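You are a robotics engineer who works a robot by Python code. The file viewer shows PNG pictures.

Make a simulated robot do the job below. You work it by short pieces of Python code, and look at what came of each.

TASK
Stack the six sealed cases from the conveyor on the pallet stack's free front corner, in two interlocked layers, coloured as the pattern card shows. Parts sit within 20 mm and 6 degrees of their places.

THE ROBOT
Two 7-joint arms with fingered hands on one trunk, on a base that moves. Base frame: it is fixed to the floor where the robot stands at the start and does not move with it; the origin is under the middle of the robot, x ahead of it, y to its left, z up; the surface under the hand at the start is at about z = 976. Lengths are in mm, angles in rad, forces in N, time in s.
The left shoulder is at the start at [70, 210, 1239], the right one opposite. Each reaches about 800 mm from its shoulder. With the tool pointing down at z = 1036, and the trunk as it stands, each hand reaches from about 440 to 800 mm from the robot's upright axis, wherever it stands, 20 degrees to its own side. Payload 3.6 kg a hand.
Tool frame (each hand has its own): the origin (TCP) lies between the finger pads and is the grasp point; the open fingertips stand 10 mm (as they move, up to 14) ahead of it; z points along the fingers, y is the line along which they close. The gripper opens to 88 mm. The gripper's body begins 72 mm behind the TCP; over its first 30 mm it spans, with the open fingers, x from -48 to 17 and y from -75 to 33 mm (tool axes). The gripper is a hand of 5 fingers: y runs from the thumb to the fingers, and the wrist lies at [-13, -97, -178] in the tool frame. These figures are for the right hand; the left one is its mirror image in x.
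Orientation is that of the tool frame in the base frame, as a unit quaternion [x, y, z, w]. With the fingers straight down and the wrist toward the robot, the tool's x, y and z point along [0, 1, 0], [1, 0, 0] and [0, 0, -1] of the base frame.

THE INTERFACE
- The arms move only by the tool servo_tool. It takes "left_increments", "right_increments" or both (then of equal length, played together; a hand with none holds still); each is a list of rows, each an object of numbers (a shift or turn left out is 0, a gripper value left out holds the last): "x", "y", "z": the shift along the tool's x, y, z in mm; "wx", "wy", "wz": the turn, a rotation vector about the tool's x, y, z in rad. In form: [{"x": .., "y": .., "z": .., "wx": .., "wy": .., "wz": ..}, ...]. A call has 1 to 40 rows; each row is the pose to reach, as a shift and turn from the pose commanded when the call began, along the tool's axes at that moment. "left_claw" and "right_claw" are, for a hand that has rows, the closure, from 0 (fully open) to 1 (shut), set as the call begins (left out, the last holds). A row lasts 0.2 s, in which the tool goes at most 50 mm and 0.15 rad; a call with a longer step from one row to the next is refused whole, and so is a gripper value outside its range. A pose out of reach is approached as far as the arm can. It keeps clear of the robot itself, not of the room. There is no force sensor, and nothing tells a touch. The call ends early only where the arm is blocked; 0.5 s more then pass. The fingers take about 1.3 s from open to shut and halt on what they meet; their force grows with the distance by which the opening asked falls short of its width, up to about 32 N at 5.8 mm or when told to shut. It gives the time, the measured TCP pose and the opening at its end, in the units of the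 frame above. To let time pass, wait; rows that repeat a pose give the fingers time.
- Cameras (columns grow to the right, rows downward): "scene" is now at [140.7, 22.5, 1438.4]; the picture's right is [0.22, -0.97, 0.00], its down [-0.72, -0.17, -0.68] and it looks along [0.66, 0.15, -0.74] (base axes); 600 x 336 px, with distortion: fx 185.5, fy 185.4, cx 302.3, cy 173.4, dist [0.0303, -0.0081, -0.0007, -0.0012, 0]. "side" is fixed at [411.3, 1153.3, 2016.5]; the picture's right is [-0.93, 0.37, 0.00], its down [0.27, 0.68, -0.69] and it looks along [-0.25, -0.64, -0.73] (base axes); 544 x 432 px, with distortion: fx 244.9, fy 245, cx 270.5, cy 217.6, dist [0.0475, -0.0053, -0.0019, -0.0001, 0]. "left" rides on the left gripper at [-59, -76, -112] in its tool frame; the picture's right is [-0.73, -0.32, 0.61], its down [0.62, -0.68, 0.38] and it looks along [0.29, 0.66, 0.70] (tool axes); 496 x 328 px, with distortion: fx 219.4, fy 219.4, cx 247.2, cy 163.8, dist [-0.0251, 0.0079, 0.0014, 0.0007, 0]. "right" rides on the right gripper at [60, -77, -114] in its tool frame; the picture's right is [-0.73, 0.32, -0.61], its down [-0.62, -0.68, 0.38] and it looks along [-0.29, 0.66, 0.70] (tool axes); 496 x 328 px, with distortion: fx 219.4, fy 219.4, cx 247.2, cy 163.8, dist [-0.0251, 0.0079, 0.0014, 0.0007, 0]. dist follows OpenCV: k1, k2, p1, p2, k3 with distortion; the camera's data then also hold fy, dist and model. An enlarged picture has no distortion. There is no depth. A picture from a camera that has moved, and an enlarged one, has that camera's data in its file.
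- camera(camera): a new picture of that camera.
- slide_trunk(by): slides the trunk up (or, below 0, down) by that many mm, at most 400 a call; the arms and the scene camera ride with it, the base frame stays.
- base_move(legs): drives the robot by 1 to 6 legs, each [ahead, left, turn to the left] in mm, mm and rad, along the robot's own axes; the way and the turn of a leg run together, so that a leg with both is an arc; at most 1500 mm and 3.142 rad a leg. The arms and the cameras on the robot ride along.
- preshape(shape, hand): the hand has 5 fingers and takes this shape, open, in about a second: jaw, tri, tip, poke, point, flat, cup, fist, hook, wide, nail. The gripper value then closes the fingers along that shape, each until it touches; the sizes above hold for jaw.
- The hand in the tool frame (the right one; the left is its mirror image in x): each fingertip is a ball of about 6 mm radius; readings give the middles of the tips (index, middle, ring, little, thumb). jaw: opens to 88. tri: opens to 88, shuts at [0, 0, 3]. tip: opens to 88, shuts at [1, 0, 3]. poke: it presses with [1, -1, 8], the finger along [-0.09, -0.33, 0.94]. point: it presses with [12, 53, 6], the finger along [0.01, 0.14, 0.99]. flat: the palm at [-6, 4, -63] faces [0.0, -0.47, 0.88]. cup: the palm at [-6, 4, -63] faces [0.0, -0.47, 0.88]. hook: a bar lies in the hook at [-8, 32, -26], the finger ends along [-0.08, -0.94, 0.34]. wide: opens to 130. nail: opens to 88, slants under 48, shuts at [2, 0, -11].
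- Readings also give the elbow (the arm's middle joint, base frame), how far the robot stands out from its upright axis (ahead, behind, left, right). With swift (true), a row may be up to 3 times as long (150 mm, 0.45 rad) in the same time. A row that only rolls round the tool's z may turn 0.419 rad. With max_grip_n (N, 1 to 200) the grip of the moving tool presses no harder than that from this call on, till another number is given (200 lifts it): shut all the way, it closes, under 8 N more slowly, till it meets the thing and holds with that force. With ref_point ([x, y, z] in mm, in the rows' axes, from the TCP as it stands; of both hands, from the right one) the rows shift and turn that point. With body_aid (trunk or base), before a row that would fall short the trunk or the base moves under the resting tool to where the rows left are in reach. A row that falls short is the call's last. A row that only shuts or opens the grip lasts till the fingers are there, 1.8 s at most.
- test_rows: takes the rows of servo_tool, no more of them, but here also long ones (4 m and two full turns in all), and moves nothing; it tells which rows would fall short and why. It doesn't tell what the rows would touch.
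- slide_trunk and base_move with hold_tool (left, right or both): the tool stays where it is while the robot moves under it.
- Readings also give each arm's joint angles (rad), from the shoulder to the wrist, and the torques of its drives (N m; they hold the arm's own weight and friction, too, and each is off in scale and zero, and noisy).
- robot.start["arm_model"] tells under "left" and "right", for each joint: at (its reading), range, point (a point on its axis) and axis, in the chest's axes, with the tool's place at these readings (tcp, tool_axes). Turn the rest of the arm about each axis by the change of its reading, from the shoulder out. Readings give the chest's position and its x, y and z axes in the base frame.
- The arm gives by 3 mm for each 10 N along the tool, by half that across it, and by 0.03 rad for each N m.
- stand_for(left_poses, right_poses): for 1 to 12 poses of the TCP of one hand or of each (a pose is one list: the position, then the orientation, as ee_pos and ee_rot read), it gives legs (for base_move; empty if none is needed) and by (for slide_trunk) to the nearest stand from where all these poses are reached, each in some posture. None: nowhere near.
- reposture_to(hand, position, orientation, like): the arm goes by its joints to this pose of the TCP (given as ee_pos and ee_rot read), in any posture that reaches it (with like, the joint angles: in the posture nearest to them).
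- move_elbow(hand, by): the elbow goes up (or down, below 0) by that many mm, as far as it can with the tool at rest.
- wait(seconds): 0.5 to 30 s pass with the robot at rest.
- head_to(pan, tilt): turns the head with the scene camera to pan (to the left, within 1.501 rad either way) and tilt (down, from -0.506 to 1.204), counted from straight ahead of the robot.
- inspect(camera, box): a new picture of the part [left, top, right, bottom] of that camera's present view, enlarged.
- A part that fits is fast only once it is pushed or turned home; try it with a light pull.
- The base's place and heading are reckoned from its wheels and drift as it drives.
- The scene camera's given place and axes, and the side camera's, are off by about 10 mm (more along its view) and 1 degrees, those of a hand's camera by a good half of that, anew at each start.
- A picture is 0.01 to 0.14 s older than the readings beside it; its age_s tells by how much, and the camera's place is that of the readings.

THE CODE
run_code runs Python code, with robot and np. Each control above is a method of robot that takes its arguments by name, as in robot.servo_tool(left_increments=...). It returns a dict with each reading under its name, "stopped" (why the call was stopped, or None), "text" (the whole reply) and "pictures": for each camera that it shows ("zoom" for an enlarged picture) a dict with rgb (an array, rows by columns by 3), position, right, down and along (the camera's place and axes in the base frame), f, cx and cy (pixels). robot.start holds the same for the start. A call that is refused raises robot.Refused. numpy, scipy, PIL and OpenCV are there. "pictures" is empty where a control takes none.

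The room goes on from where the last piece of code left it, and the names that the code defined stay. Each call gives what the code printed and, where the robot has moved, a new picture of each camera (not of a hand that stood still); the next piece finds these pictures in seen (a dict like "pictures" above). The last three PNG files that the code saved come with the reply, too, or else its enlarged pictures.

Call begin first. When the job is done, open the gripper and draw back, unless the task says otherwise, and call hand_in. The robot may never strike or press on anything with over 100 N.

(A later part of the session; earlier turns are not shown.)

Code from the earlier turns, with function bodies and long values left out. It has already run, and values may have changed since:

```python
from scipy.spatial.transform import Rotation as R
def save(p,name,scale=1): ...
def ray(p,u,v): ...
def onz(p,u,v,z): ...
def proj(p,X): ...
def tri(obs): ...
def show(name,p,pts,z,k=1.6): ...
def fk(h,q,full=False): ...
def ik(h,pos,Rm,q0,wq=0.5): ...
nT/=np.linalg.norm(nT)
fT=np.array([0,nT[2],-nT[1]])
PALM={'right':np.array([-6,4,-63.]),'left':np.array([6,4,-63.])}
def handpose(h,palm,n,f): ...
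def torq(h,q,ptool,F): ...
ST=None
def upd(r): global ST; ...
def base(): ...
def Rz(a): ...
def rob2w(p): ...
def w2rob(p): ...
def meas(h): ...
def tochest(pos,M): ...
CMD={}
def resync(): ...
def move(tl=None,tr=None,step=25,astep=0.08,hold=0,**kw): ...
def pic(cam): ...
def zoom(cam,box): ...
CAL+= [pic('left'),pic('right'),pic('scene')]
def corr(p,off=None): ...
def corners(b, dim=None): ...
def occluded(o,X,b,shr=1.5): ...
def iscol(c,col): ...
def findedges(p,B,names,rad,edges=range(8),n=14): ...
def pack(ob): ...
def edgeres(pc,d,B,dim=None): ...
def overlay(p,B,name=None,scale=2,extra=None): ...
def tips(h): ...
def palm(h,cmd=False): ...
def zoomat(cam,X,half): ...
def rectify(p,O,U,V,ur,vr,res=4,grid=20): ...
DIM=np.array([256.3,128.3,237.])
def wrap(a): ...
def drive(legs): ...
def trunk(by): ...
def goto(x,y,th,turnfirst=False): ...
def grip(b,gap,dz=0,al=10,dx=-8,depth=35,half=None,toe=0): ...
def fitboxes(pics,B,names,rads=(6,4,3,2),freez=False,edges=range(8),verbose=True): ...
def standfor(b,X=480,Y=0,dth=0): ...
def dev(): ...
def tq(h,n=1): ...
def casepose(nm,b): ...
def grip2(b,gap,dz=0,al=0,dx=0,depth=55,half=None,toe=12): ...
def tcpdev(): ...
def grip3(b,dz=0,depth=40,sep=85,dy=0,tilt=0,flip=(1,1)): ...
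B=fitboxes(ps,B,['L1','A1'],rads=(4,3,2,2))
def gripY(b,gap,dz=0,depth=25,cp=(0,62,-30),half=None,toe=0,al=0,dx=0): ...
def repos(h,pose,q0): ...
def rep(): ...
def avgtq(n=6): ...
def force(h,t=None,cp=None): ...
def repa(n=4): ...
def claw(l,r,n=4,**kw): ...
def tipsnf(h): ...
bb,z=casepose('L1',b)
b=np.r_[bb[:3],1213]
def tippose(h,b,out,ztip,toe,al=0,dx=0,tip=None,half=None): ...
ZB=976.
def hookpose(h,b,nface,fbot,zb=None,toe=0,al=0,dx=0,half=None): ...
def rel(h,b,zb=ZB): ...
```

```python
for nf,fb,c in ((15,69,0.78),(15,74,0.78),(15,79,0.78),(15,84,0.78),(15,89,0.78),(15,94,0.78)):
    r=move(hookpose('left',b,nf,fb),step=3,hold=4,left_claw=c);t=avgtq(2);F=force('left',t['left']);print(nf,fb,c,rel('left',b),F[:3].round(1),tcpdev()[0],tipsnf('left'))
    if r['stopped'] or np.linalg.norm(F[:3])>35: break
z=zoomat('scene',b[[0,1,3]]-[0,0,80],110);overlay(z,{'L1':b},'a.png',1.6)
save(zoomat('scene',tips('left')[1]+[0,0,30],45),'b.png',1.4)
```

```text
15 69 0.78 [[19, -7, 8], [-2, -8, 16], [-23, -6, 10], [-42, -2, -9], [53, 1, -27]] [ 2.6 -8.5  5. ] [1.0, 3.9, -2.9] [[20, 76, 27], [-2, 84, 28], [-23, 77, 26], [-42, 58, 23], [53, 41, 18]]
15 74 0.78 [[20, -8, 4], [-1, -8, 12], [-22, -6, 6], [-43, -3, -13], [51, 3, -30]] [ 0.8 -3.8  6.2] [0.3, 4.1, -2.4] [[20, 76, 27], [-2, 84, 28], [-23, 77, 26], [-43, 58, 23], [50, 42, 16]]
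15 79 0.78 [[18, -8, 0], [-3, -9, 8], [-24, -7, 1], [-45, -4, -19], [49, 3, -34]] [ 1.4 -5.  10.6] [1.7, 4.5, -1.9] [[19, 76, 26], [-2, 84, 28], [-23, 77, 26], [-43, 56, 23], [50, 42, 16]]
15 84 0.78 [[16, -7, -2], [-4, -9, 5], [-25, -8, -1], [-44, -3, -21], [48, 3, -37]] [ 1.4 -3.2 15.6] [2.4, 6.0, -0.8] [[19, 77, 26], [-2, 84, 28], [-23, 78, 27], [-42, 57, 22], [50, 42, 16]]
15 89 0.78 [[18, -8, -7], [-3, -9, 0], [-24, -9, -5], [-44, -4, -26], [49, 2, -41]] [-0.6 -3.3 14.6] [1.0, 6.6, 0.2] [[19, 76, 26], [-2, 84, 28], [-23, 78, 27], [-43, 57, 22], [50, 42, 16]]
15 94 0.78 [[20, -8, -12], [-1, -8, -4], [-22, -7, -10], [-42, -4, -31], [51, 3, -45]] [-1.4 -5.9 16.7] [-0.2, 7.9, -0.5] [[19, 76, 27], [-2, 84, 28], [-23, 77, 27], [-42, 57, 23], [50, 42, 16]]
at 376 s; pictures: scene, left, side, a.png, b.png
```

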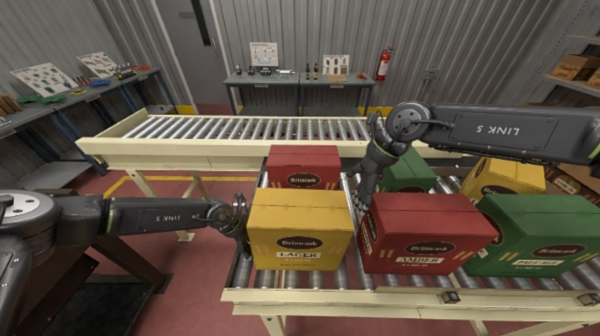

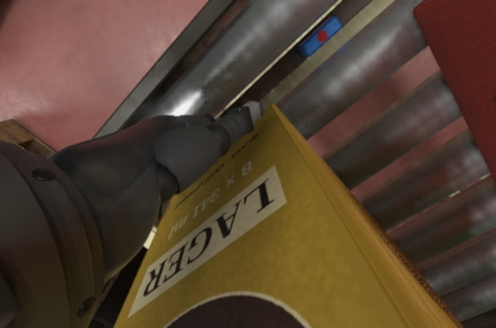

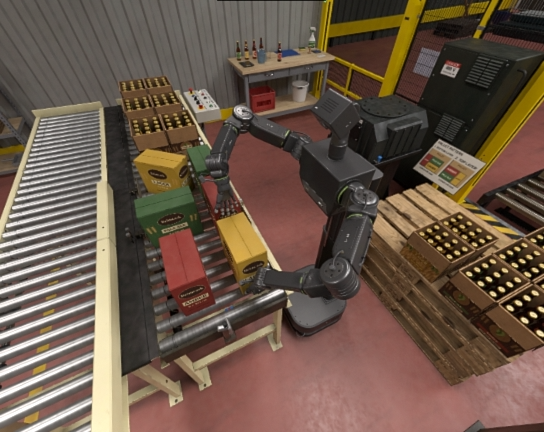

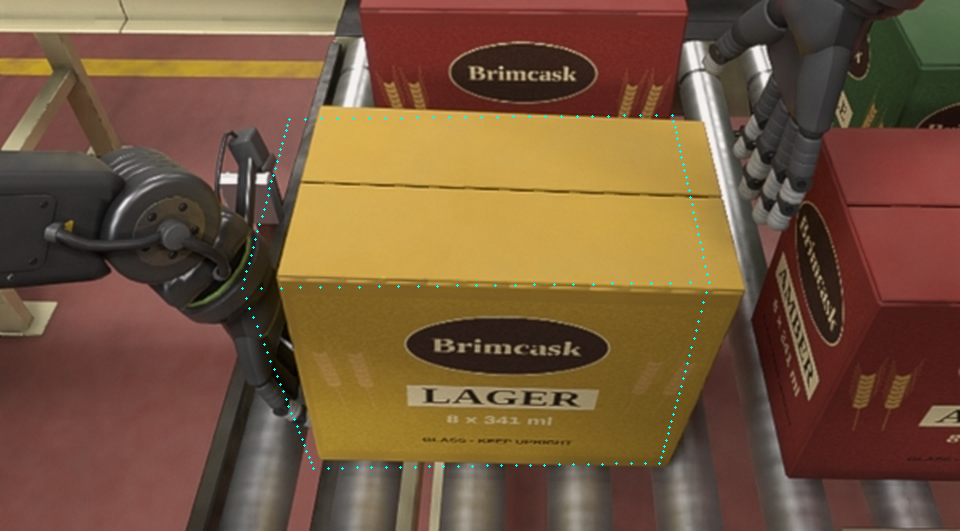

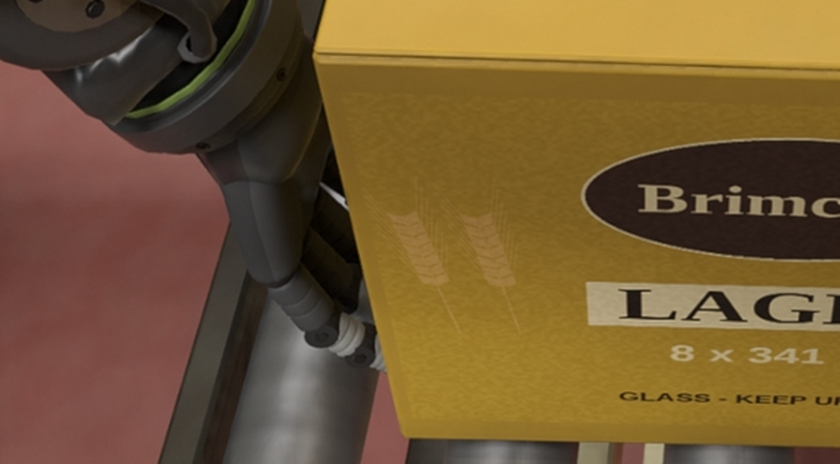

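```python
move(hookpose('left',b,15,71),step=3,hold=3)
move(hookpose('left',b,16,78),step=3,hold=4,left_claw=0.4)
move(hookpose('left',b,22,110),step=6,hold=1);resync()
move(hookpose('left',b,50,335),step=20,hold=1,left_claw=0.35);resync()
b2=b.copy();b2[1]-=9
b2,z=casepose('L1',b2);b=np.r_[b2[:3],1213];B['L1']=b.copy()
p=corr(CAL[0])
for u,v in ((905,465),(830,355),(1065,462)): print(onz(p,u/2,v/2,976))
th=np.radians(94.3)
z1=zoomat('scene',[250,400,976],150)
O=np.array([290,500,951.]);U=-Rz(th)@[1,0,0];V=-Rz(th-np.pi/2)@[1,0,0]
rectify(z1,O,U,V,(-260,400),(-300,160),1.6,20).save('a.png')
zt=CAL[2];rectify(zt,[290,500,976],U,V,(500,1300),(-450,160),1.3,50).save('b.png')
overlay(z,{'L1':b},'c.png',1.4)
```

```text
fit n 74 med 0.18 {'L1': array([ 293.27,  519.48,   96.15, 1212.46])}
[ 303.09 -535.04  976.  ]
[ 600.24 -532.91  976.  ]
[ 315.55 -823.3   976.  ]
at 386 s; pictures: scene, left, side, a.png, b.png, c.png
```

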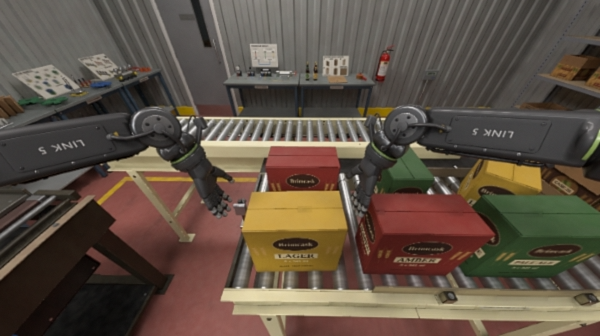

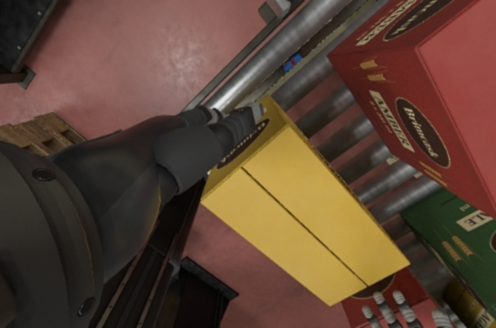

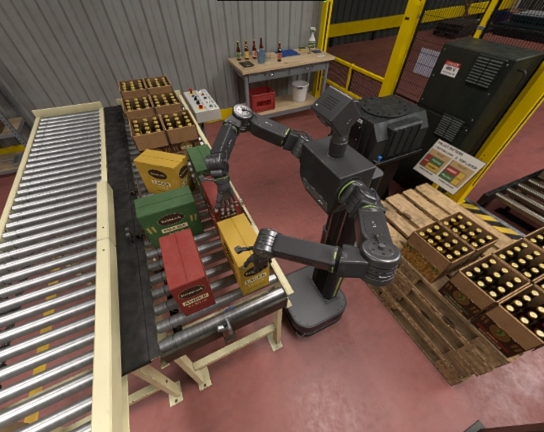

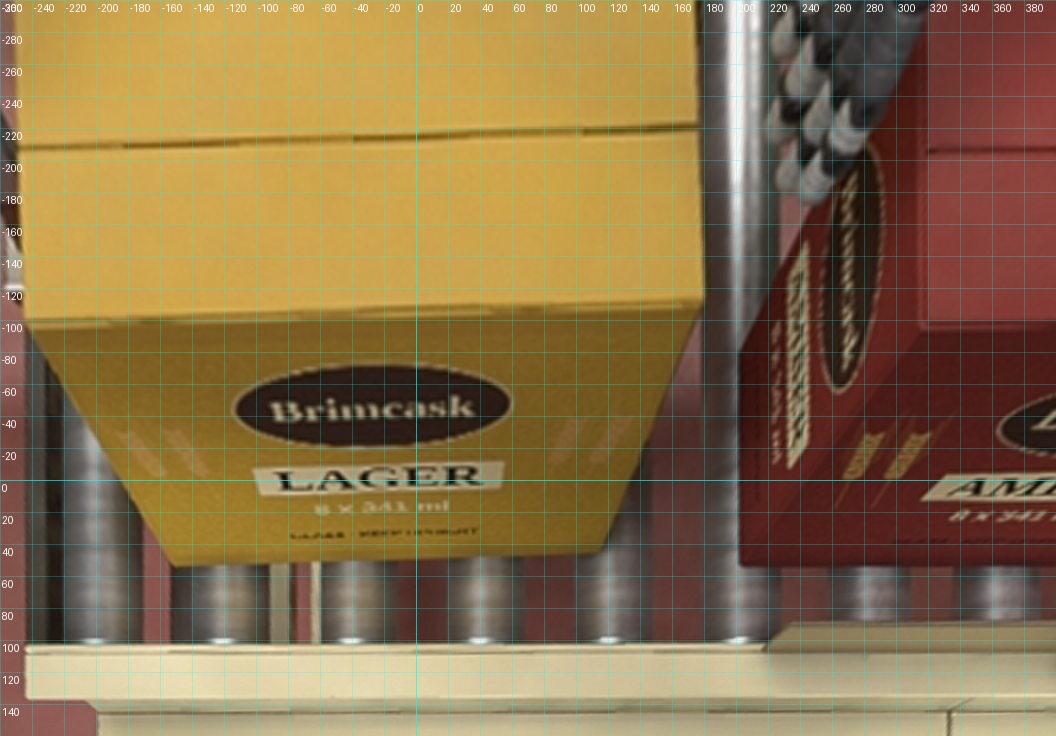

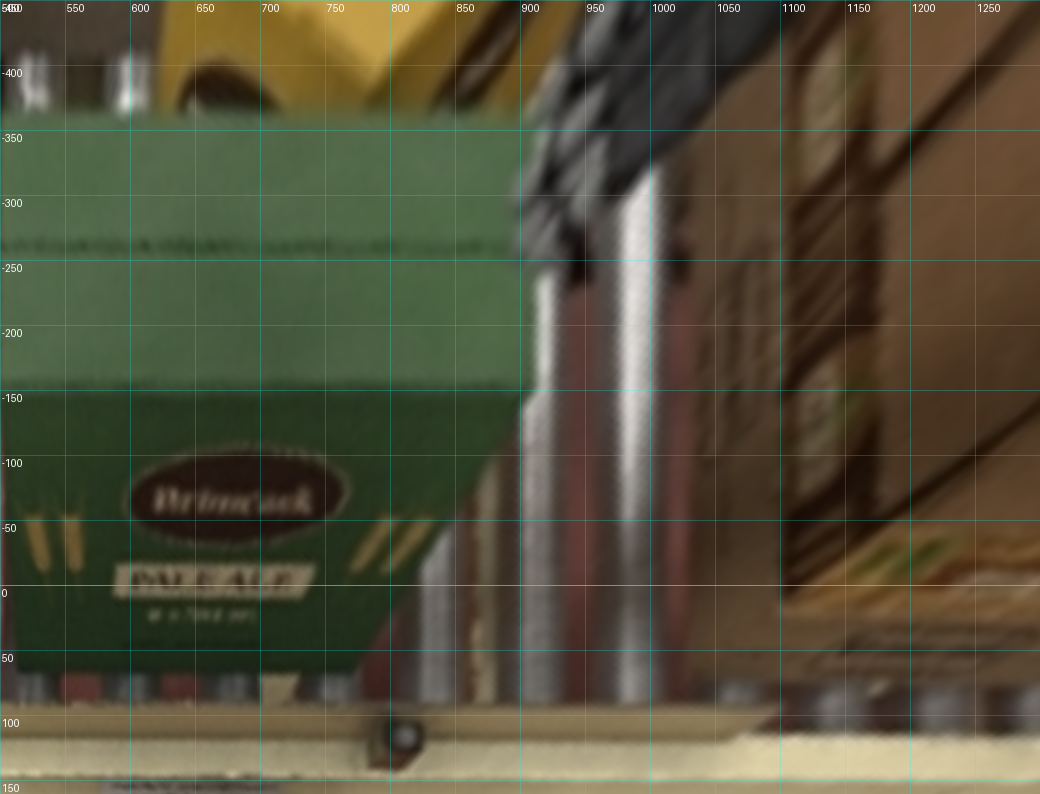

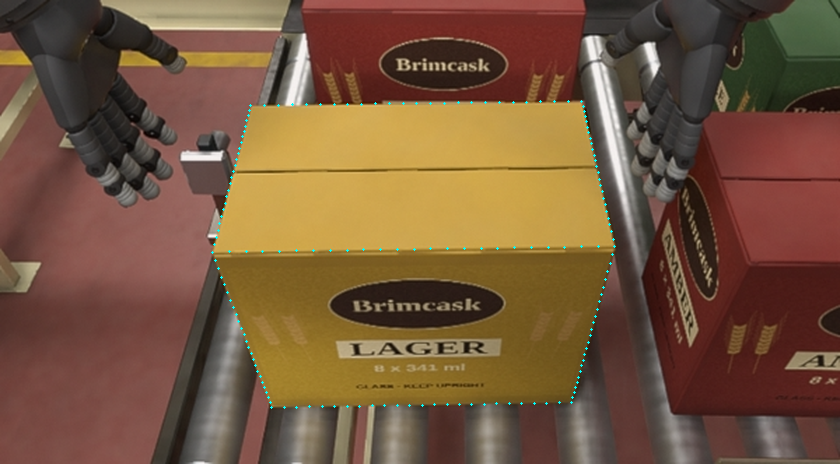

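```python
TH=np.radians(94.3);CO=np.array([290,500,0.]);CU=-Rz(TH)@[1,0,0];CV=Rz(TH-np.pi/2)@[1,0,0]
def uv(p): d=np.r_[p[:2],0]-CO;return np.array([d@CU,d@CV])
def xy(u,v): return (CO+CU*u+CV*v)[:2]
def palmpose(h,u,v,z,al=10,toe=0,yaw=0):
    s=1 if h=='left' else -1;a=np.radians(al);t=np.radians(toe);Rr=Rz(yaw);n=s*Rr@CU;f=Rr@CV*np.sin(a)+[0,0,-np.cos(a)]
    return handpose(h,np.r_[xy(u,v),z],n*np.cos(t)-f*np.sin(t),f*np.cos(t)+n*np.sin(t))
upd(robot.preshape(shape='flat',hand='right'));upd(robot.preshape(shape='flat',hand='left'));upd(robot.wait(seconds=0.6));resync()
print({k:uv(v) for k,v in B.items()})
v0=uv(B['A1'])[1]
move(None,palmpose('right',135,v0,1340,al=5,toe=-5),step=20,hold=1);resync()
move(None,palmpose('right',138,v0,1185,al=5,toe=-5),step=15,hold=2);T0=avgtq(1)
for u in (175,215,255,290,320):
    r=move(None,palmpose('right',u,v0,1185,al=5,toe=-5),step=6,hold=2);print(u,force('right')[:3].round(0),tcpdev()[1])
    if r['stopped'] or np.linalg.norm(force('right')[:3])>40: break
move(None,palmpose('right',u-35,v0,1185,al=5,toe=-5),step=10,hold=1)
move(None,palmpose('right',u-60,v0,1350,al=5,toe=-5),step=20,hold=1)
upd(robot.head_to(pan=-0.6,tilt=0.7));robot.wait(seconds=0.5)
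B['A1'][:2]=xy(323+150,v0);B['P1'][:2]=xy(323+150+256,v0)
p=pic('scene');B=fitboxes([p],B,['A1','P1'],rads=(8,6,4,3,2));overlay(p,B,'a.png');print({k:uv(v) for k,v in B.items()})
```

```text
{'L1': array([-19.18,   4.72]), 'A1': array([321.54,  -0.2 ]), 'P1': array([639.77,  -0.14]), 'A2': array([  2.58, 250.2 ]), 'P2': array([348.75, 256.01]), 'L2': array([730.32, 216.03])}
175 [  1. -14.   1.] [0.1, -2.4, 4.8]
215 [ 2. -5.  0.] [-0.1, -0.9, 1.4]
255 [  2. -23.   1.] [-0.9, -7.5, 11.2]
290 [  5. -17.  -1.] [-1.6, -3.8, 7.8]
320 [  6. -18.  -1.] [-0.9, -5.4, 7.3]
fit n 106 med 0.1 {'A1': array([ 324.63,   35.9 ,   94.83, 1213.59]), 'P1': array([ 345.57, -223.07,   94.23, 1213.59])}
{'L1': array([-19.18,   4.72]), 'A1': array([465.39,  -0.27]), 'P1': array([725.2,   1.2]), 'A2': array([  2.58, 250.2 ]), 'P2': array([348.75, 256.01]), 'L2': array([730.32, 216.03])}
at 409 s; pictures: scene, right, left, side, a.png
```

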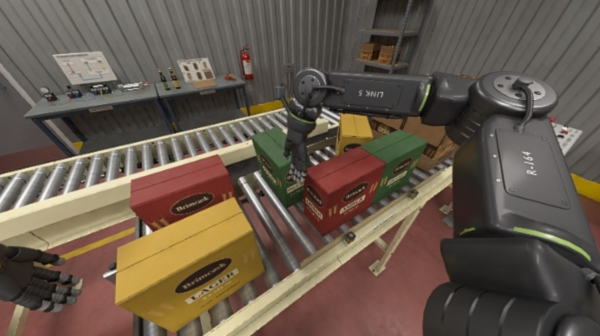

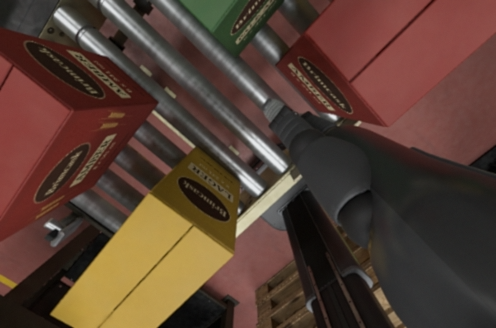

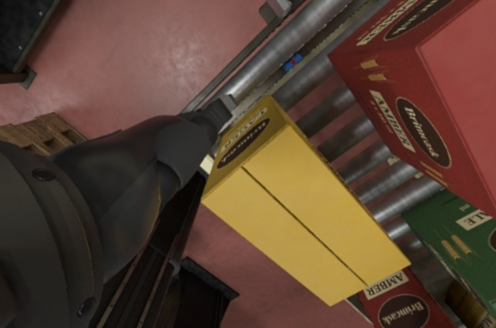

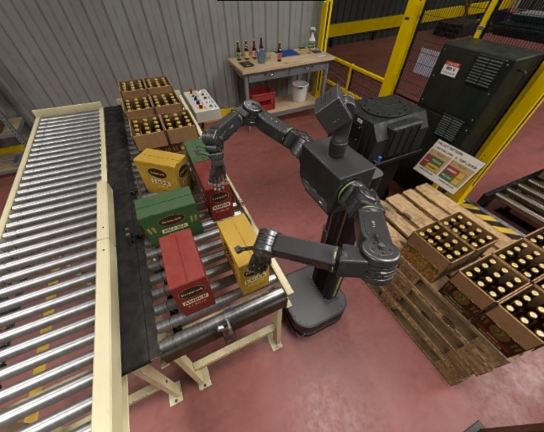

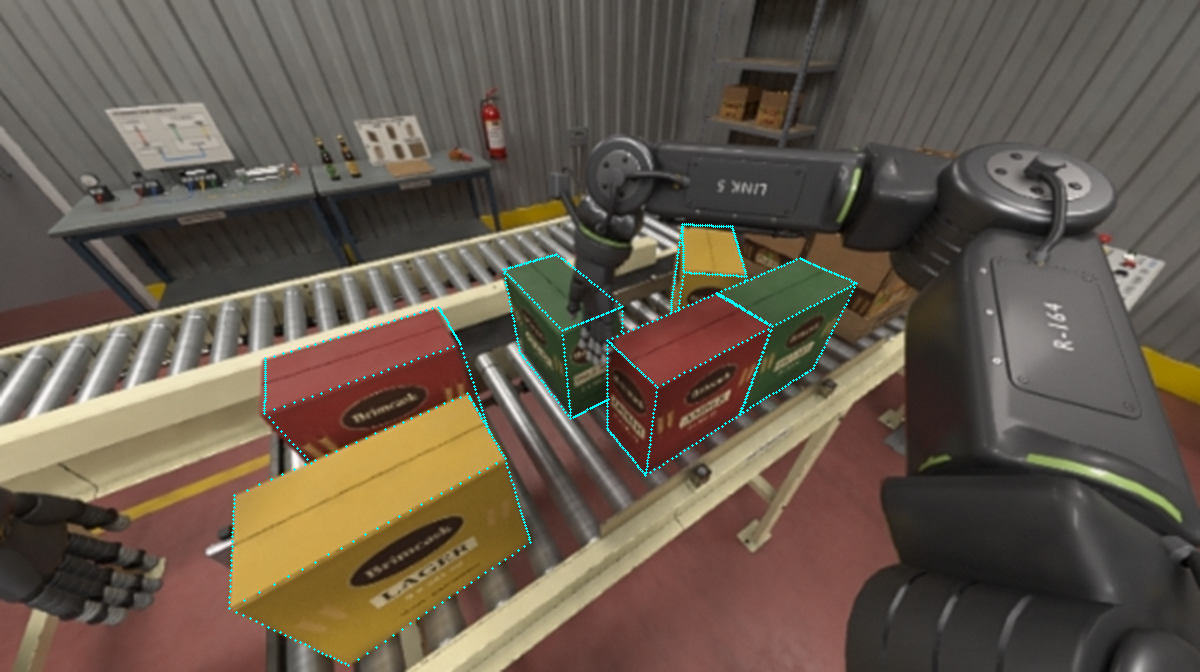

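```python
upd(robot.head_to(pan=0,tilt=0.7))
def interp(b0,b1,s):
    return np.r_[b0[:2]+(b1[:2]-b0[:2])*s,b0[2]+wrap(b1[2]-b0[2])*s,b0[3]+(b1[3]-b0[3])*s]
def path(poses,**kw):
    """poses: list of (tl,tr) world targets, one per row"""
    out=None
    for i0 in range(0,len(poses),40):
        ch=poses[i0:i0+40];args={}
        for k,h in enumerate(('left','right')):
            if ch[0][k] is None: continue
            p,M=CMD[h]
            args[h+'_increments']=[dict(zip(('x','y','z','wx','wy','wz'),map(float,np.r_[M.T@(t[k][0]-p),R.from_matrix(M.T@t[k][1]).as_rotvec()]))) for t in ch]
        out=upd(robot.servo_tool(**args,**kw))
        for k,h in enumerate(('left','right')):
            if ch[0][k] is not None: CMD[h]=(np.array(ch[-1][k][0]),ch[-1][k][1])
        if out['stopped']: resync();break
    return out
def drag(b0,b1,depth=35,al=10,open0=(12,12),open1=(12,12),half=None,sq=-11,lift=3,down=True,up=True,step=6):
    k=dict(depth=depth,al=al,half=half,dx=-8)
    if down:
        move(*grip(b0,open0,dz=depth+125,**k),step=25,astep=0.1,hold=1);resync()
        r=move(*grip(b0,open0,**k),step=18,hold=2)
        if r['stopped']: return r
        resync()
    move(*grip(b0,sq,**k),step=5,hold=2)
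    n=int(max(np.linalg.norm(b1[:2]-b0[:2])/step,abs(wrap(b1[2]-b0[2]))/0.04,2))
    ss=[0.5-0.5*np.cos(np.pi*(i+1)/(n+3)) for i in range(n+3)]
    r=path([grip(interp(b0,b1,s),sq,dz=lift,**k) for s in ss+[1,1]])
    if r['stopped']: return r
    move(*grip(b1,open1,**k),step=6,hold=2);resync()
    if up: move(*grip(b1,open1,dz=depth+125,**k),step=25,hold=1);resync()
    return r
bt=np.r_[xy(-38.5,0),TH,1213]
resync();move(*grip(b,(14,14),dz=160),step=25,hold=1)
goto(*standfor(bt,X=490));resync()
b2,z=casepose('L1',b);d=b2-b;print('odometry shift',d)
CO[:2]+=d[:2];b=np.r_[b2[:3],1213];bt=np.r_[xy(-38.5,0),TH,1213]
drag(b,bt,up=False,open1=(25,25))
b2,z=casepose('L1',bt);b=np.r_[b2[:3],1213];print(uv(b))
def rollerview(u0,name,vv=0):
    z1=zoomat('scene',np.r_[xy(u0,vv-60),976],130)
    rectify(z1,np.r_[xy(0,0),951],CU,-CV,(u0-260,u0+260),(-vv-100,160),2,20).save(name)
rollerview(-38.5,'a.png')
```

```text
base [-200.   498.2] 4.58
fit n 68 med 0.13 {'L1': array([ 293.36,  519.21,   96.16, 1212.62])}
odometry shift [ 0.09 -0.27  0.   -0.38]
fit n 74 med 0.15 {'L1': array([ 290.03,  533.56,   95.12, 1212.41])}
[-33.75   2.47]
at 425 s; pictures: scene, right, left, side, a.png
```

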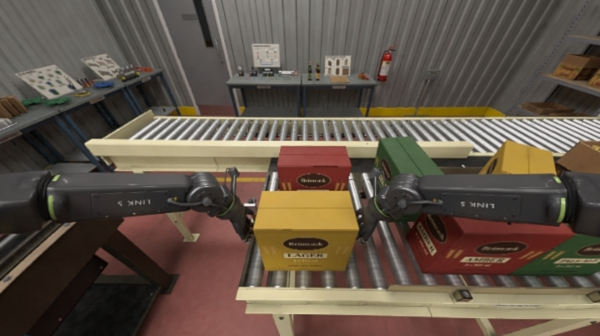

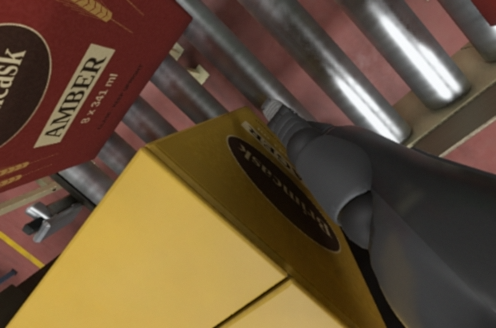

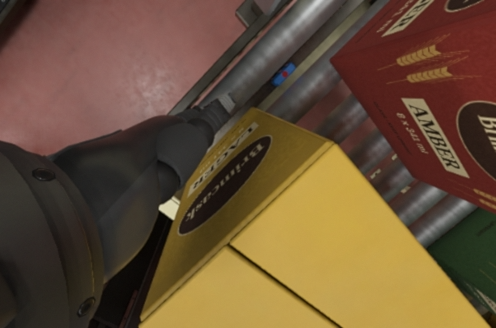

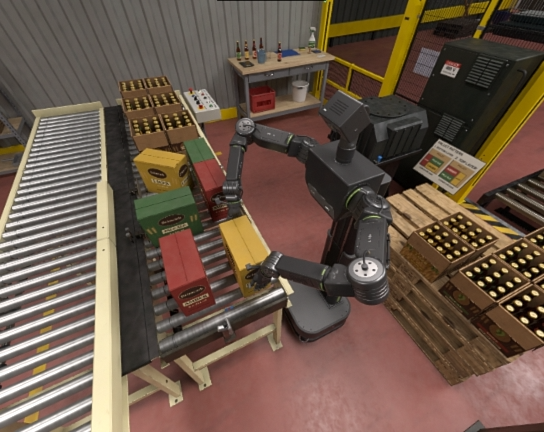

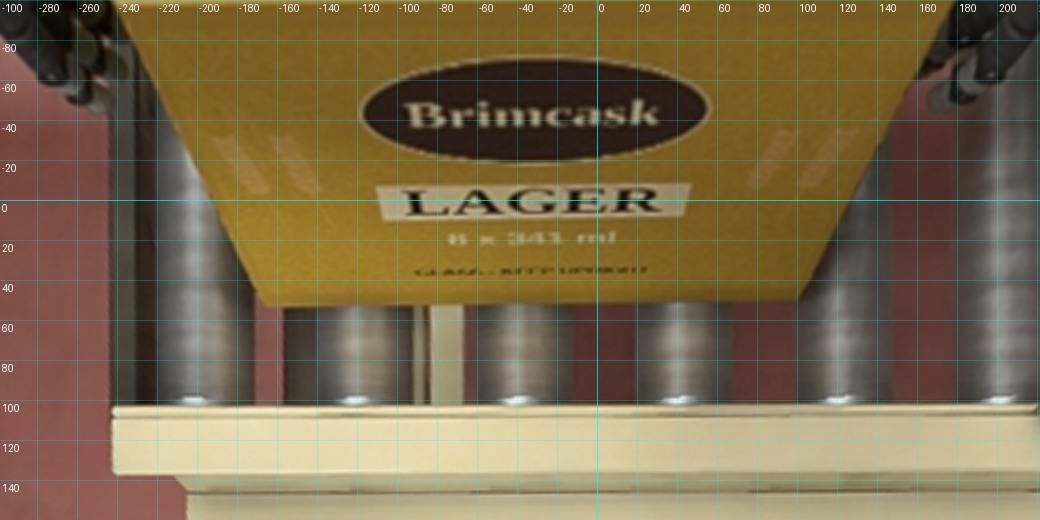

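```python
move(*grip(b,40,al=0,dx=0,depth=60),step=10,hold=1)
upd(robot.preshape(shape='cup',hand='left'));upd(robot.preshape(shape='cup',hand='right'));claw(0.78,0.78,8);resync()
move(*grip(b,30,al=0,dx=0,depth=60),step=10,hold=3);T0=avgtq(3);print(tipsnf('left'),tipsnf('right'))
for g in (22,17,12,7,2,-3):
    r=move(*grip(b,g,al=0,dx=0,depth=60),step=4,hold=3);t=avgtq(2);F=[force(h,t[h])[:3].round(0) for h in ('left','right')]
    print(g,F,'n face',((np.linalg.norm(palm('left')-palm('right'))-DIM[0])/2).round(1),[x[2] for x in tipsnf('left')],[x[2] for x in tipsnf('right')],R.from_matrix(CMD['right'][1].T@meas('right')[1]).as_rotvec().round(3))
    if r['stopped'] or abs(F[0][1])>34: break
move(*grip(b,30,al=0,dx=0,depth=60),step=6,hold=3);resync();print(tipsnf('left'),tipsnf('right'))
```

```text
[[18, 76, 26], [-1, 84, 28], [-23, 76, 28], [-43, 57, 23], [51, 42, 16]] [[19, 76, 27], [-2, 85, 28], [-23, 77, 27], [-43, 58, 23], [53, 42, 16]]
22 [array([-2., -4.,  1.]), array([-1.,  4.,  1.])] n face 31.4 [26, 27, 28, 23, 16] [26, 28, 27, 23, 16] [0. 0. 0.]
17 [array([  1., -14.,  -1.]), array([-1., 12.,  2.])] n face 28.9 [26, 27, 26, 23, 16] [26, 27, 26, 23, 16] [-0.02 -0.   -0.  ]
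12 [array([  1., -20.,   2.]), array([-0., 20.,  2.])] n face 27.6 [26, 27, 27, 23, 16] [26, 28, 27, 23, 16] [-0.03  0.    0.  ]
7 [array([  3., -29.,   1.]), array([ 1., 30.,  1.])] n face 26.6 [26, 27, 27, 23, 16] [26, 27, 26, 23, 16] [-0.05 -0.    0.  ]
2 [array([  5., -39.,  -0.]), array([ 1., 38.,  1.])] n face 24.2 [26, 28, 26, 23, 16] [25, 27, 26, 23, 16] [-0.07 -0.    0.  ]
[[20, 76, 26], [-2, 79, 34], [-23, 77, 27], [-43, 57, 23], [51, 42, 16]] [[18, 77, 26], [-2, 79, 34], [-23, 77, 27], [-43, 58, 23], [53, 42, 16]]
at 449 s; pictures: scene, right, left, side
```

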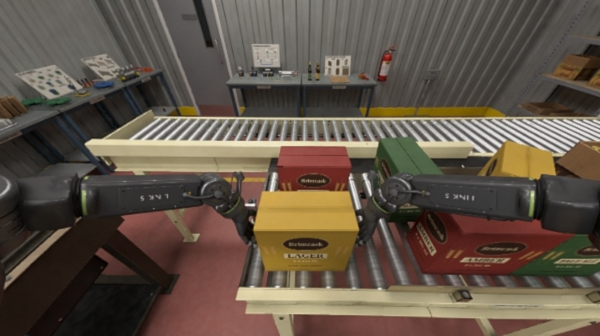

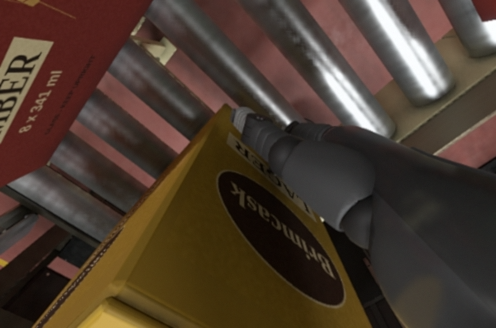

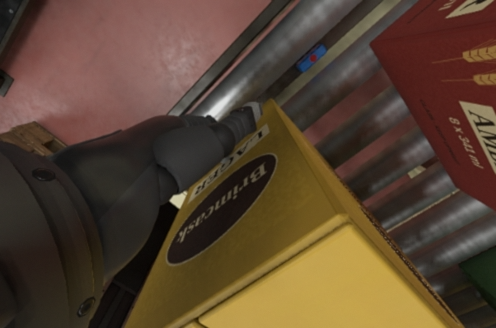

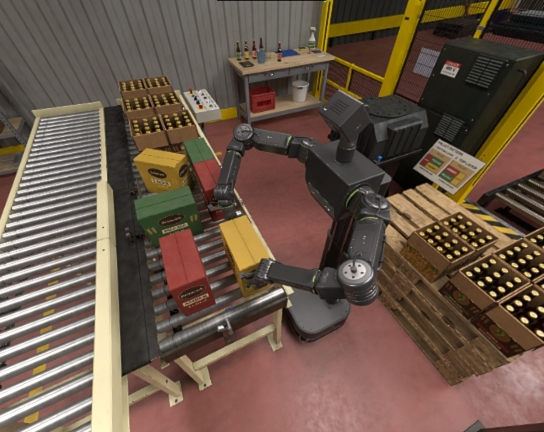

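```python
AL=20
def hook(b,nface,depth,al=None,dx=0,toe=0,zb=None):
    al=AL if al is None else al;nface=np.broadcast_to(nface,2);depth=np.broadcast_to(depth,2);zb=b[3]-DIM[2] if zb is None else zb;toe=np.broadcast_to(toe,2)
    return [tippose(h,b,0,zb-d,to,al,dx,tip=PALM[h]+fT*80.5+nT*nf+np.array([12.5*s,0,0])) for (h,s),nf,d,to in zip((('left',1),('right',-1)),nface,depth,toe)]
def armclear(h,Bs):
    q=np.array(ST[h+'_joint angles']);_,_,P,_=fk(h,q,True);C=np.array(ST['chest axes']);P=P@C+np.array(ST['chest position'])
    return P[3].round(0),P[5].round(0)
for h,t in zip(('left','right'),hook(b,22,0)):
    q,e,mg=ik(h,*tochest(*t),np.array(ST[h+'_joint angles']),2);P=fk(h,q,True)[2]@np.array(ST['chest axes'])+ST['chest position'];print(h,q,e,mg,'elbow',uv(P[3]),P[3][2],'wrist',uv(P[5]),P[5][2])
claw(0.2,0.2,5);claw(0.5,0.5,5);resync()
b2,z=casepose('L1',b);b=np.r_[b2[:3],1213]
move(*hook(b,36,-110),step=15,hold=1);move(*hook(b,30,-50),step=15,hold=2);resync()
move(*hook(b,26,-25),step=10,hold=3);T0=avgtq(3)
def st(tag=''):
    t=avgtq(2);F=[force(h,t[h])[:3] for h in ('left','right')];Rr=Rz(-base()[2])
    print(tag,'F',(Rr@F[0]).round(0),(Rr@F[1]).round(0),'dev',tcpdev(),'\n   L',rel('left',b),'\n   R',rel('right',b));return F
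st('start');print(armclear('right',B),ST['right_joint angles'])
```

```text
left [ 0.92  0.87 -1.45  1.85 -2.16  0.78 -0.58] 0.01366060357703865 0.6352295590755157 elbow [-461.   -239.03] 1272.7746396827092 wrist [-236.65  -71.3 ] 1188.1030987950935
right [ 0.93  0.87 -1.45  1.83 -2.11  0.77 -0.64] 0.012275930619094483 0.6445102891102581 elbow [ 391.83 -237.42] 1274.4518541260602 wrist [171.2  -65.44] 1188.101678481685
fit n 74 med 0.09 {'L1': array([ 290.  ,  533.52,   95.1 , 1212.47])}
start F [ 0. -1. -1.] [ 1.  2. -1.] dev [[-1.5, -1.6, -1.9], [-0.7, -1.7, -0.4]] 
   L [[33, 13, -36], [14, 12, -19], [-9, 13, -19], [-37, 14, -33], [47, 11, -85]] 
   R [[30, 12, -35], [13, 12, -20], [-10, 12, -19], [-38, 14, -31], [45, 10, -84]]
(array([ 127.,  100., 1378.]), array([ 234.,  319., 1216.])) [1.515, 0.838, -2.145, 1.902, -2.087, 0.482, -0.316]
at 460 s; pictures: scene, right, left, side, 537_zoom.png
```

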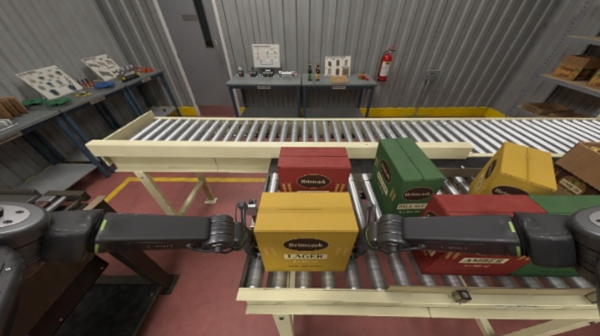

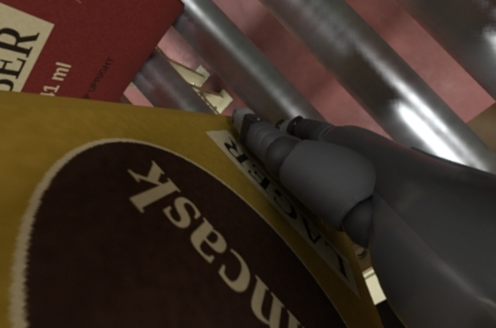

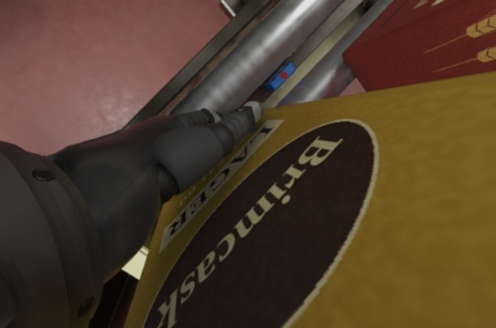

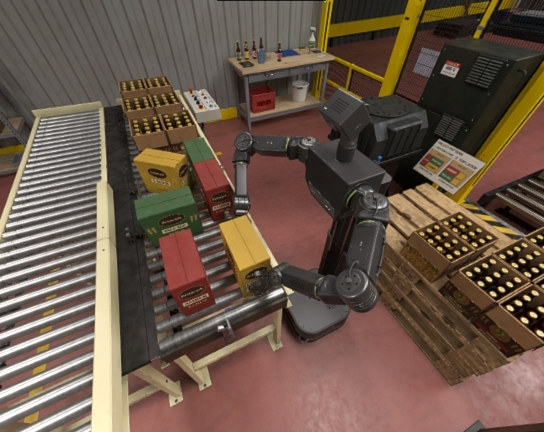

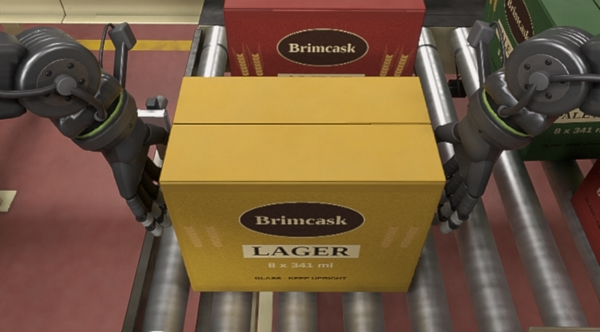

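```python
move(*hook(b,21,-10),step=4,hold=2);st('a')
r=move(*hook(b,19,1),step=3,hold=3);st('b')
r=move(*hook(b,14,3),step=3,hold=3);st('c')
r=move(*hook(b,14,6),step=2,hold=4,left_claw=0.66,right_claw=0.66,max_grip_n=10);st('d');print(tipsnf('left'),tipsnf('right'))
save(zoomat('scene',tips('right')[1]+[0,0,20],35),'a.png',1.4)
save(zoomat('scene',tips('left')[1]+[0,0,20],35),'b.png',1.4)
```

```text
a F [-1. -2. -1.] [-0.  2.  0.] dev [[-0.7, -1.7, -2.5], [-0.6, -1.4, -3.2]] 
   L [[32, 8, -21], [13, 7, -4], [-10, 9, -5], [-38, 10, -18], [46, 7, -69]] 
   R [[30, 10, -21], [13, 10, -6], [-10, 10, -5], [-38, 11, -17], [45, 8, -69]]
b F [-2. -4. -2.] [  1.   3. -14.] dev [[-2.0, -2.8, -4.0], [3.3, -6.3, -3.4]] 
   L [[33, 7, -13], [14, 7, 3], [-9, 6, 4], [-38, 9, -9], [46, 6, -62]] 
   R [[32, 6, -15], [14, 4, -1], [-10, 3, 2], [-36, 6, -10], [46, 6, -64]]
c F [ -2. -12.  -4.] [ -2.   9. -14.] dev [[-1.3, -0.8, -8.7], [5.9, -5.4, -5.9]] 
   L [[31, 8, -11], [13, 6, 5], [-10, 6, 6], [-39, 8, -7], [45, 7, -60]] 
   R [[34, 4, -14], [15, 1, 0], [-7, 2, -1], [-34, 3, -9], [48, 5, -64]]
d F [ -1. -14.  -1.] [-2. 14. -0.] dev [[-0.8, 2.5, -7.0], [1.0, 1.8, -5.8]] 
   L [[31, 5, -6], [13, 0, 9], [-10, 2, 8], [-37, 6, -4], [47, 8, -53]] 
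   R [[30, 4, -5], [12, -2, 8], [-10, -2, 8], [-36, 2, -2], [45, 6, -50]]
[[20, 82, 18], [-2, 90, 22], [-23, 81, 20], [-44, 60, 16], [51, 43, 14]] [[20, 82, 17], [-2, 88, 23], [-22, 81, 22], [-44, 62, 18], [49, 45, 15]]
at 471 s; pictures: scene, right, left, side, a.png, b.png
```

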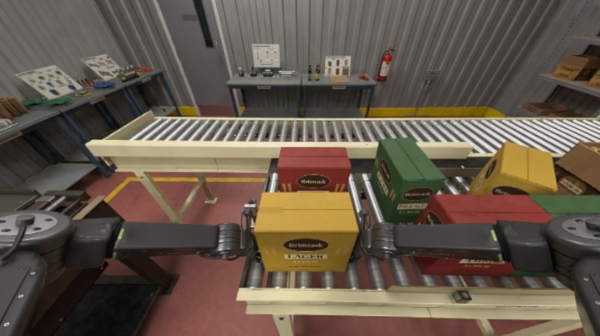

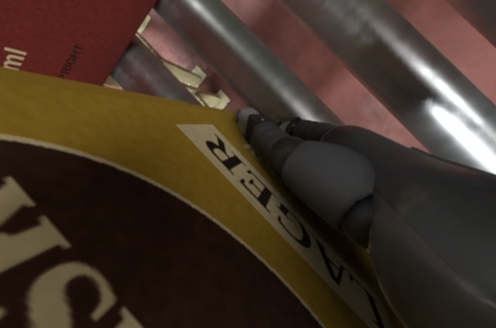

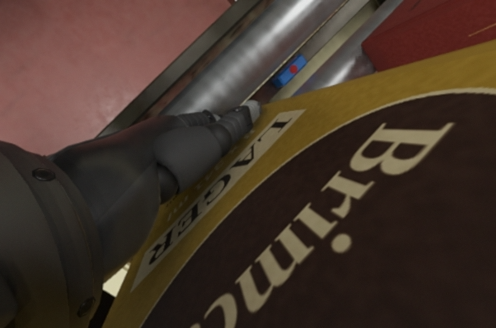

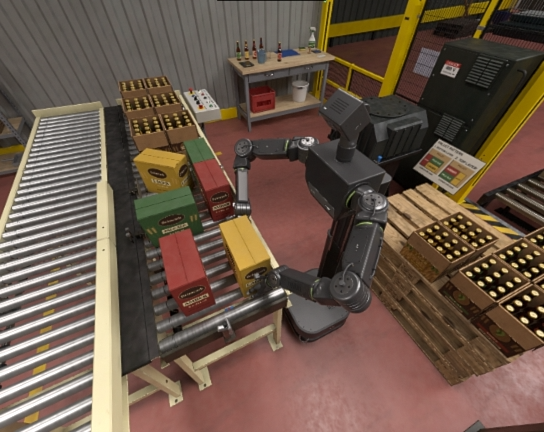

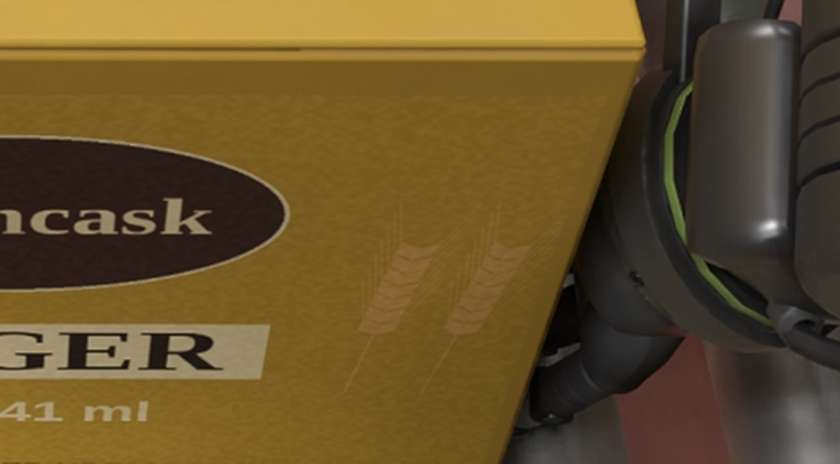

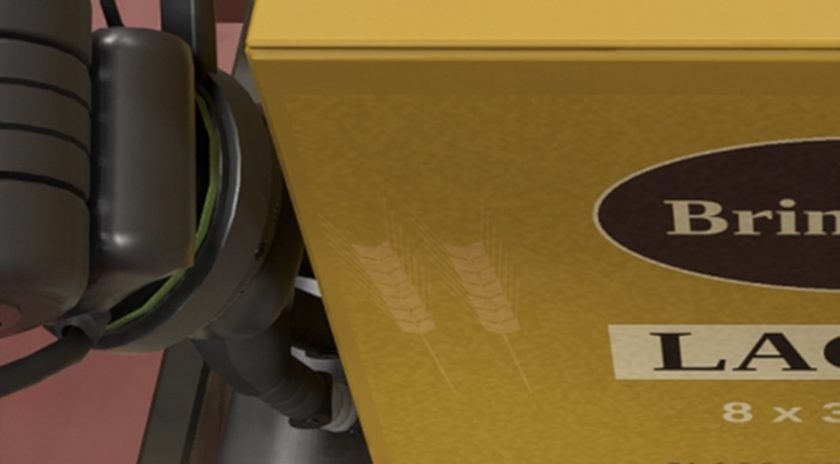

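```python
r=move(*hook(b,7,7),step=3,hold=3);st('e');print(tipsnf('left'),tipsnf('right'))
r=move(*hook(b,7,9),step=2,hold=8,left_claw=0.8,right_claw=0.8);st('f');print(tipsnf('left'),tipsnf('right'))
st('g');print(tipsnf('left'),tipsnf('right'))
```

```text
e F [ -4. -31.  -2.] [-1. 25. -2.] dev [[-2.8, 7.1, -15.3], [2.6, 2.2, -10.0]] 
   L [[32, 7, -7], [14, 4, 8], [-9, 4, 8], [-35, 8, -4], [47, 10, -54]] 
   R [[30, 0, -8], [12, -4, 6], [-10, -4, 8], [-37, -1, -5], [46, 4, -55]]
[[20, 81, 19], [-2, 89, 22], [-24, 81, 21], [-44, 61, 17], [51, 42, 15]] [[19, 81, 19], [-3, 88, 22], [-24, 82, 21], [-44, 61, 17], [51, 42, 15]]
f F [ -2. -25.  -7.] [ 0. 19. -4.] dev [[-0.2, 2.9, -11.1], [2.4, 1.7, -8.7]] 
   L [[31, 5, -4], [12, -3, 8], [-11, -3, 8], [-37, 5, -1], [39, 10, -48]] 
   R [[33, 1, -6], [13, -9, 6], [-9, -7, 8], [-36, 1, -3], [45, 5, -51]]
[[20, 83, 15], [-2, 88, 23], [-23, 79, 23], [-44, 62, 14], [43, 45, 8]] [[21, 82, 16], [-2, 86, 26], [-23, 80, 24], [-45, 61, 16], [48, 44, 12]]
g F [ -1. -25.  -7.] [ 1. 19. -4.] dev [[-0.2, 2.9, -11.1], [2.4, 1.7, -8.7]] 
   L [[31, 5, -4], [12, -3, 8], [-11, -3, 8], [-37, 5, -1], [39, 10, -48]] 
   R [[33, 1, -6], [13, -9, 6], [-9, -7, 8], [-36, 1, -3], [45, 5, -51]]
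[[20, 83, 15], [-2, 88, 23], [-23, 79, 23], [-44, 62, 14], [43, 45, 8]] [[21, 82, 16], [-2, 86, 26], [-23, 80, 24], [-45, 61, 16], [48, 44, 12]]
at 480 s; pictures: scene, right, side
```

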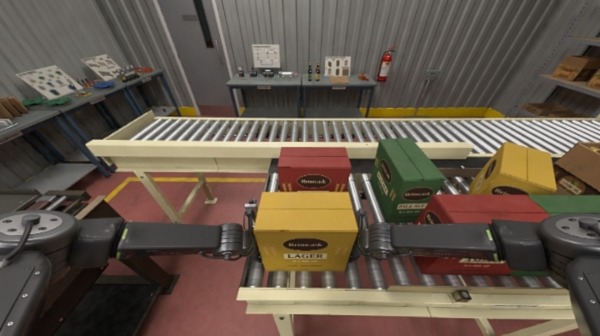

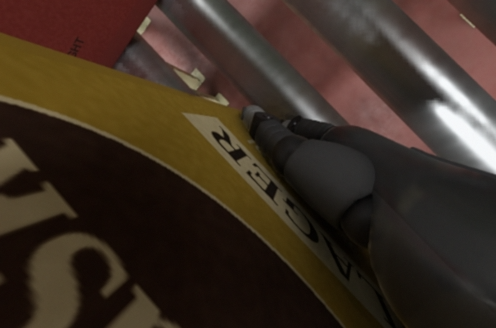

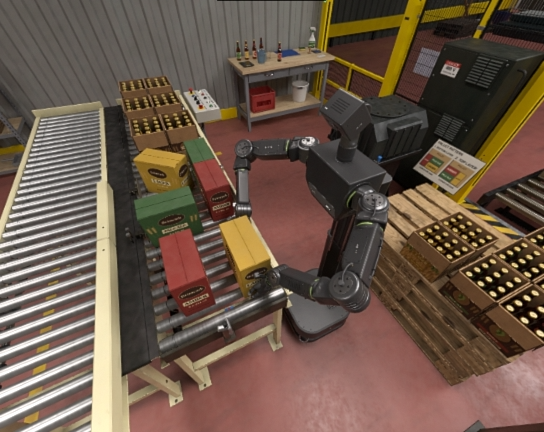

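```python
def up(bb,dz): b3=bb.copy();b3[3]+=dz;return b3
for dz in (5,10,15,20,25):
    r=move(*hook(up(b,dz),4,9),step=3,hold=3);F=st('dz %d'%dz);print('  ',tipsnf('left'),tipsnf('right'))
    if r['stopped']: break
    bb,z=casepose('L1',up(b,max(0,dz-14)))
    if bb[3]>1222: break
overlay(z,{'L1':bb},'a.png',1.6)
```

```text
dz 5 F [ -1. -31.   2.] [-2. 24.  5.] dev [[-0.9, 6.7, -13.3], [1.2, 5.2, -9.1]] 
   L [[32, 7, -7], [13, -1, 7], [-10, -1, 7], [-36, 7, -3], [39, 12, -49]] 
   R [[32, 2, -6], [12, -7, 6], [-10, -7, 6], [-36, 1, -3], [44, 7, -50]]
   [[21, 82, 14], [-2, 89, 22], [-24, 81, 21], [-45, 63, 13], [42, 46, 8]] [[20, 83, 15], [-3, 88, 23], [-24, 80, 23], [-45, 63, 14], [47, 46, 9]]
fit n 74 med 0.15 {'L1': array([ 289.73,  535.21,   95.03, 1212.53])}
dz 10 F [ -3. -30.  10.] [-1. 25. 11.] dev [[-0.5, 8.7, -11.4], [0.1, 7.8, -6.7]] 
   L [[32, 7, -7], [12, -1, 5], [-10, -1, 4], [-36, 6, -5], [39, 11, -48]] 
   R [[31, 1, -7], [12, -7, 5], [-11, -6, 5], [-36, 0, -4], [41, 5, -49]]
   [[20, 84, 12], [-3, 89, 20], [-24, 80, 20], [-45, 63, 13], [40, 48, 8]] [[19, 82, 14], [-3, 87, 22], [-24, 80, 21], [-45, 63, 14], [43, 47, 9]]
fit n 74 med 0.11 {'L1': array([ 289.62,  535.2 ,   95.  , 1212.64])}
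dz 15 F [ -2. -27.  19.] [ 1. 26. 21.] dev [[0.9, 10.7, -7.8], [-0.7, 10.7, -7.3]] 
   L [[31, 5, -8], [13, -3, 7], [-11, -2, 5], [-36, 5, -5], [38, 9, -50]] 
   R [[30, 4, -7], [12, -4, 5], [-11, -3, 5], [-36, 3, -5], [40, 9, -51]]
   [[19, 84, 12], [-3, 92, 20], [-25, 82, 18], [-45, 65, 11], [39, 47, 8]] [[18, 85, 13], [-3, 89, 21], [-25, 82, 19], [-45, 64, 13], [42, 47, 7]]
fit n 74 med 0.16 {'L1': array([ 289.38,  533.14,   95.08, 1212.49])}
dz 20 F [ -2. -28.  20.] [ 1. 26. 22.] dev [[0.1, 10.6, -7.2], [-0.7, 10.6, -5.5]] 
   L [[32, 5, -13], [13, -2, 0], [-10, -3, 0], [-35, 4, -10], [39, 8, -55]] 
   R [[31, 2, -11], [11, -5, 0], [-10, -5, 1], [-35, 1, -10], [39, 7, -54]]
   [[19, 84, 12], [-3, 90, 18], [-25, 82, 18], [-45, 65, 11], [40, 47, 8]] [[18, 85, 13], [-4, 89, 20], [-25, 82, 19], [-45, 64, 13], [40, 47, 8]]
fit n 74 med 0.14 {'L1': array([ 287.98,  533.36,   94.87, 1216.92])}
dz 25 F [ -2. -27.  19.] [ 0. 25. 22.] dev [[0.8, 11.5, -6.5], [-0.7, 11.4, -6.2]] 
   L [[32, 5, -16], [13, -2, -2], [-11, -3, -4], [-35, 4, -14], [38, 8, -59]] 
   R [[31, 3, -16], [12, -4, -3], [-10, -4, -4], [-35, 2, -14], [40, 8, -59]]
   [[19, 85, 11], [-3, 92, 18], [-25, 82, 18], [-45, 65, 11], [40, 47, 8]] [[18, 85, 13], [-4, 90, 20], [-25, 82, 19], [-45, 64, 13], [40, 47, 8]]
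fit n 74 med 0.21 {'L1': array([ 287.33,  533.72,   95.11, 1221.26])}
at 502 s; pictures: scene, right, left, side, a.png
```

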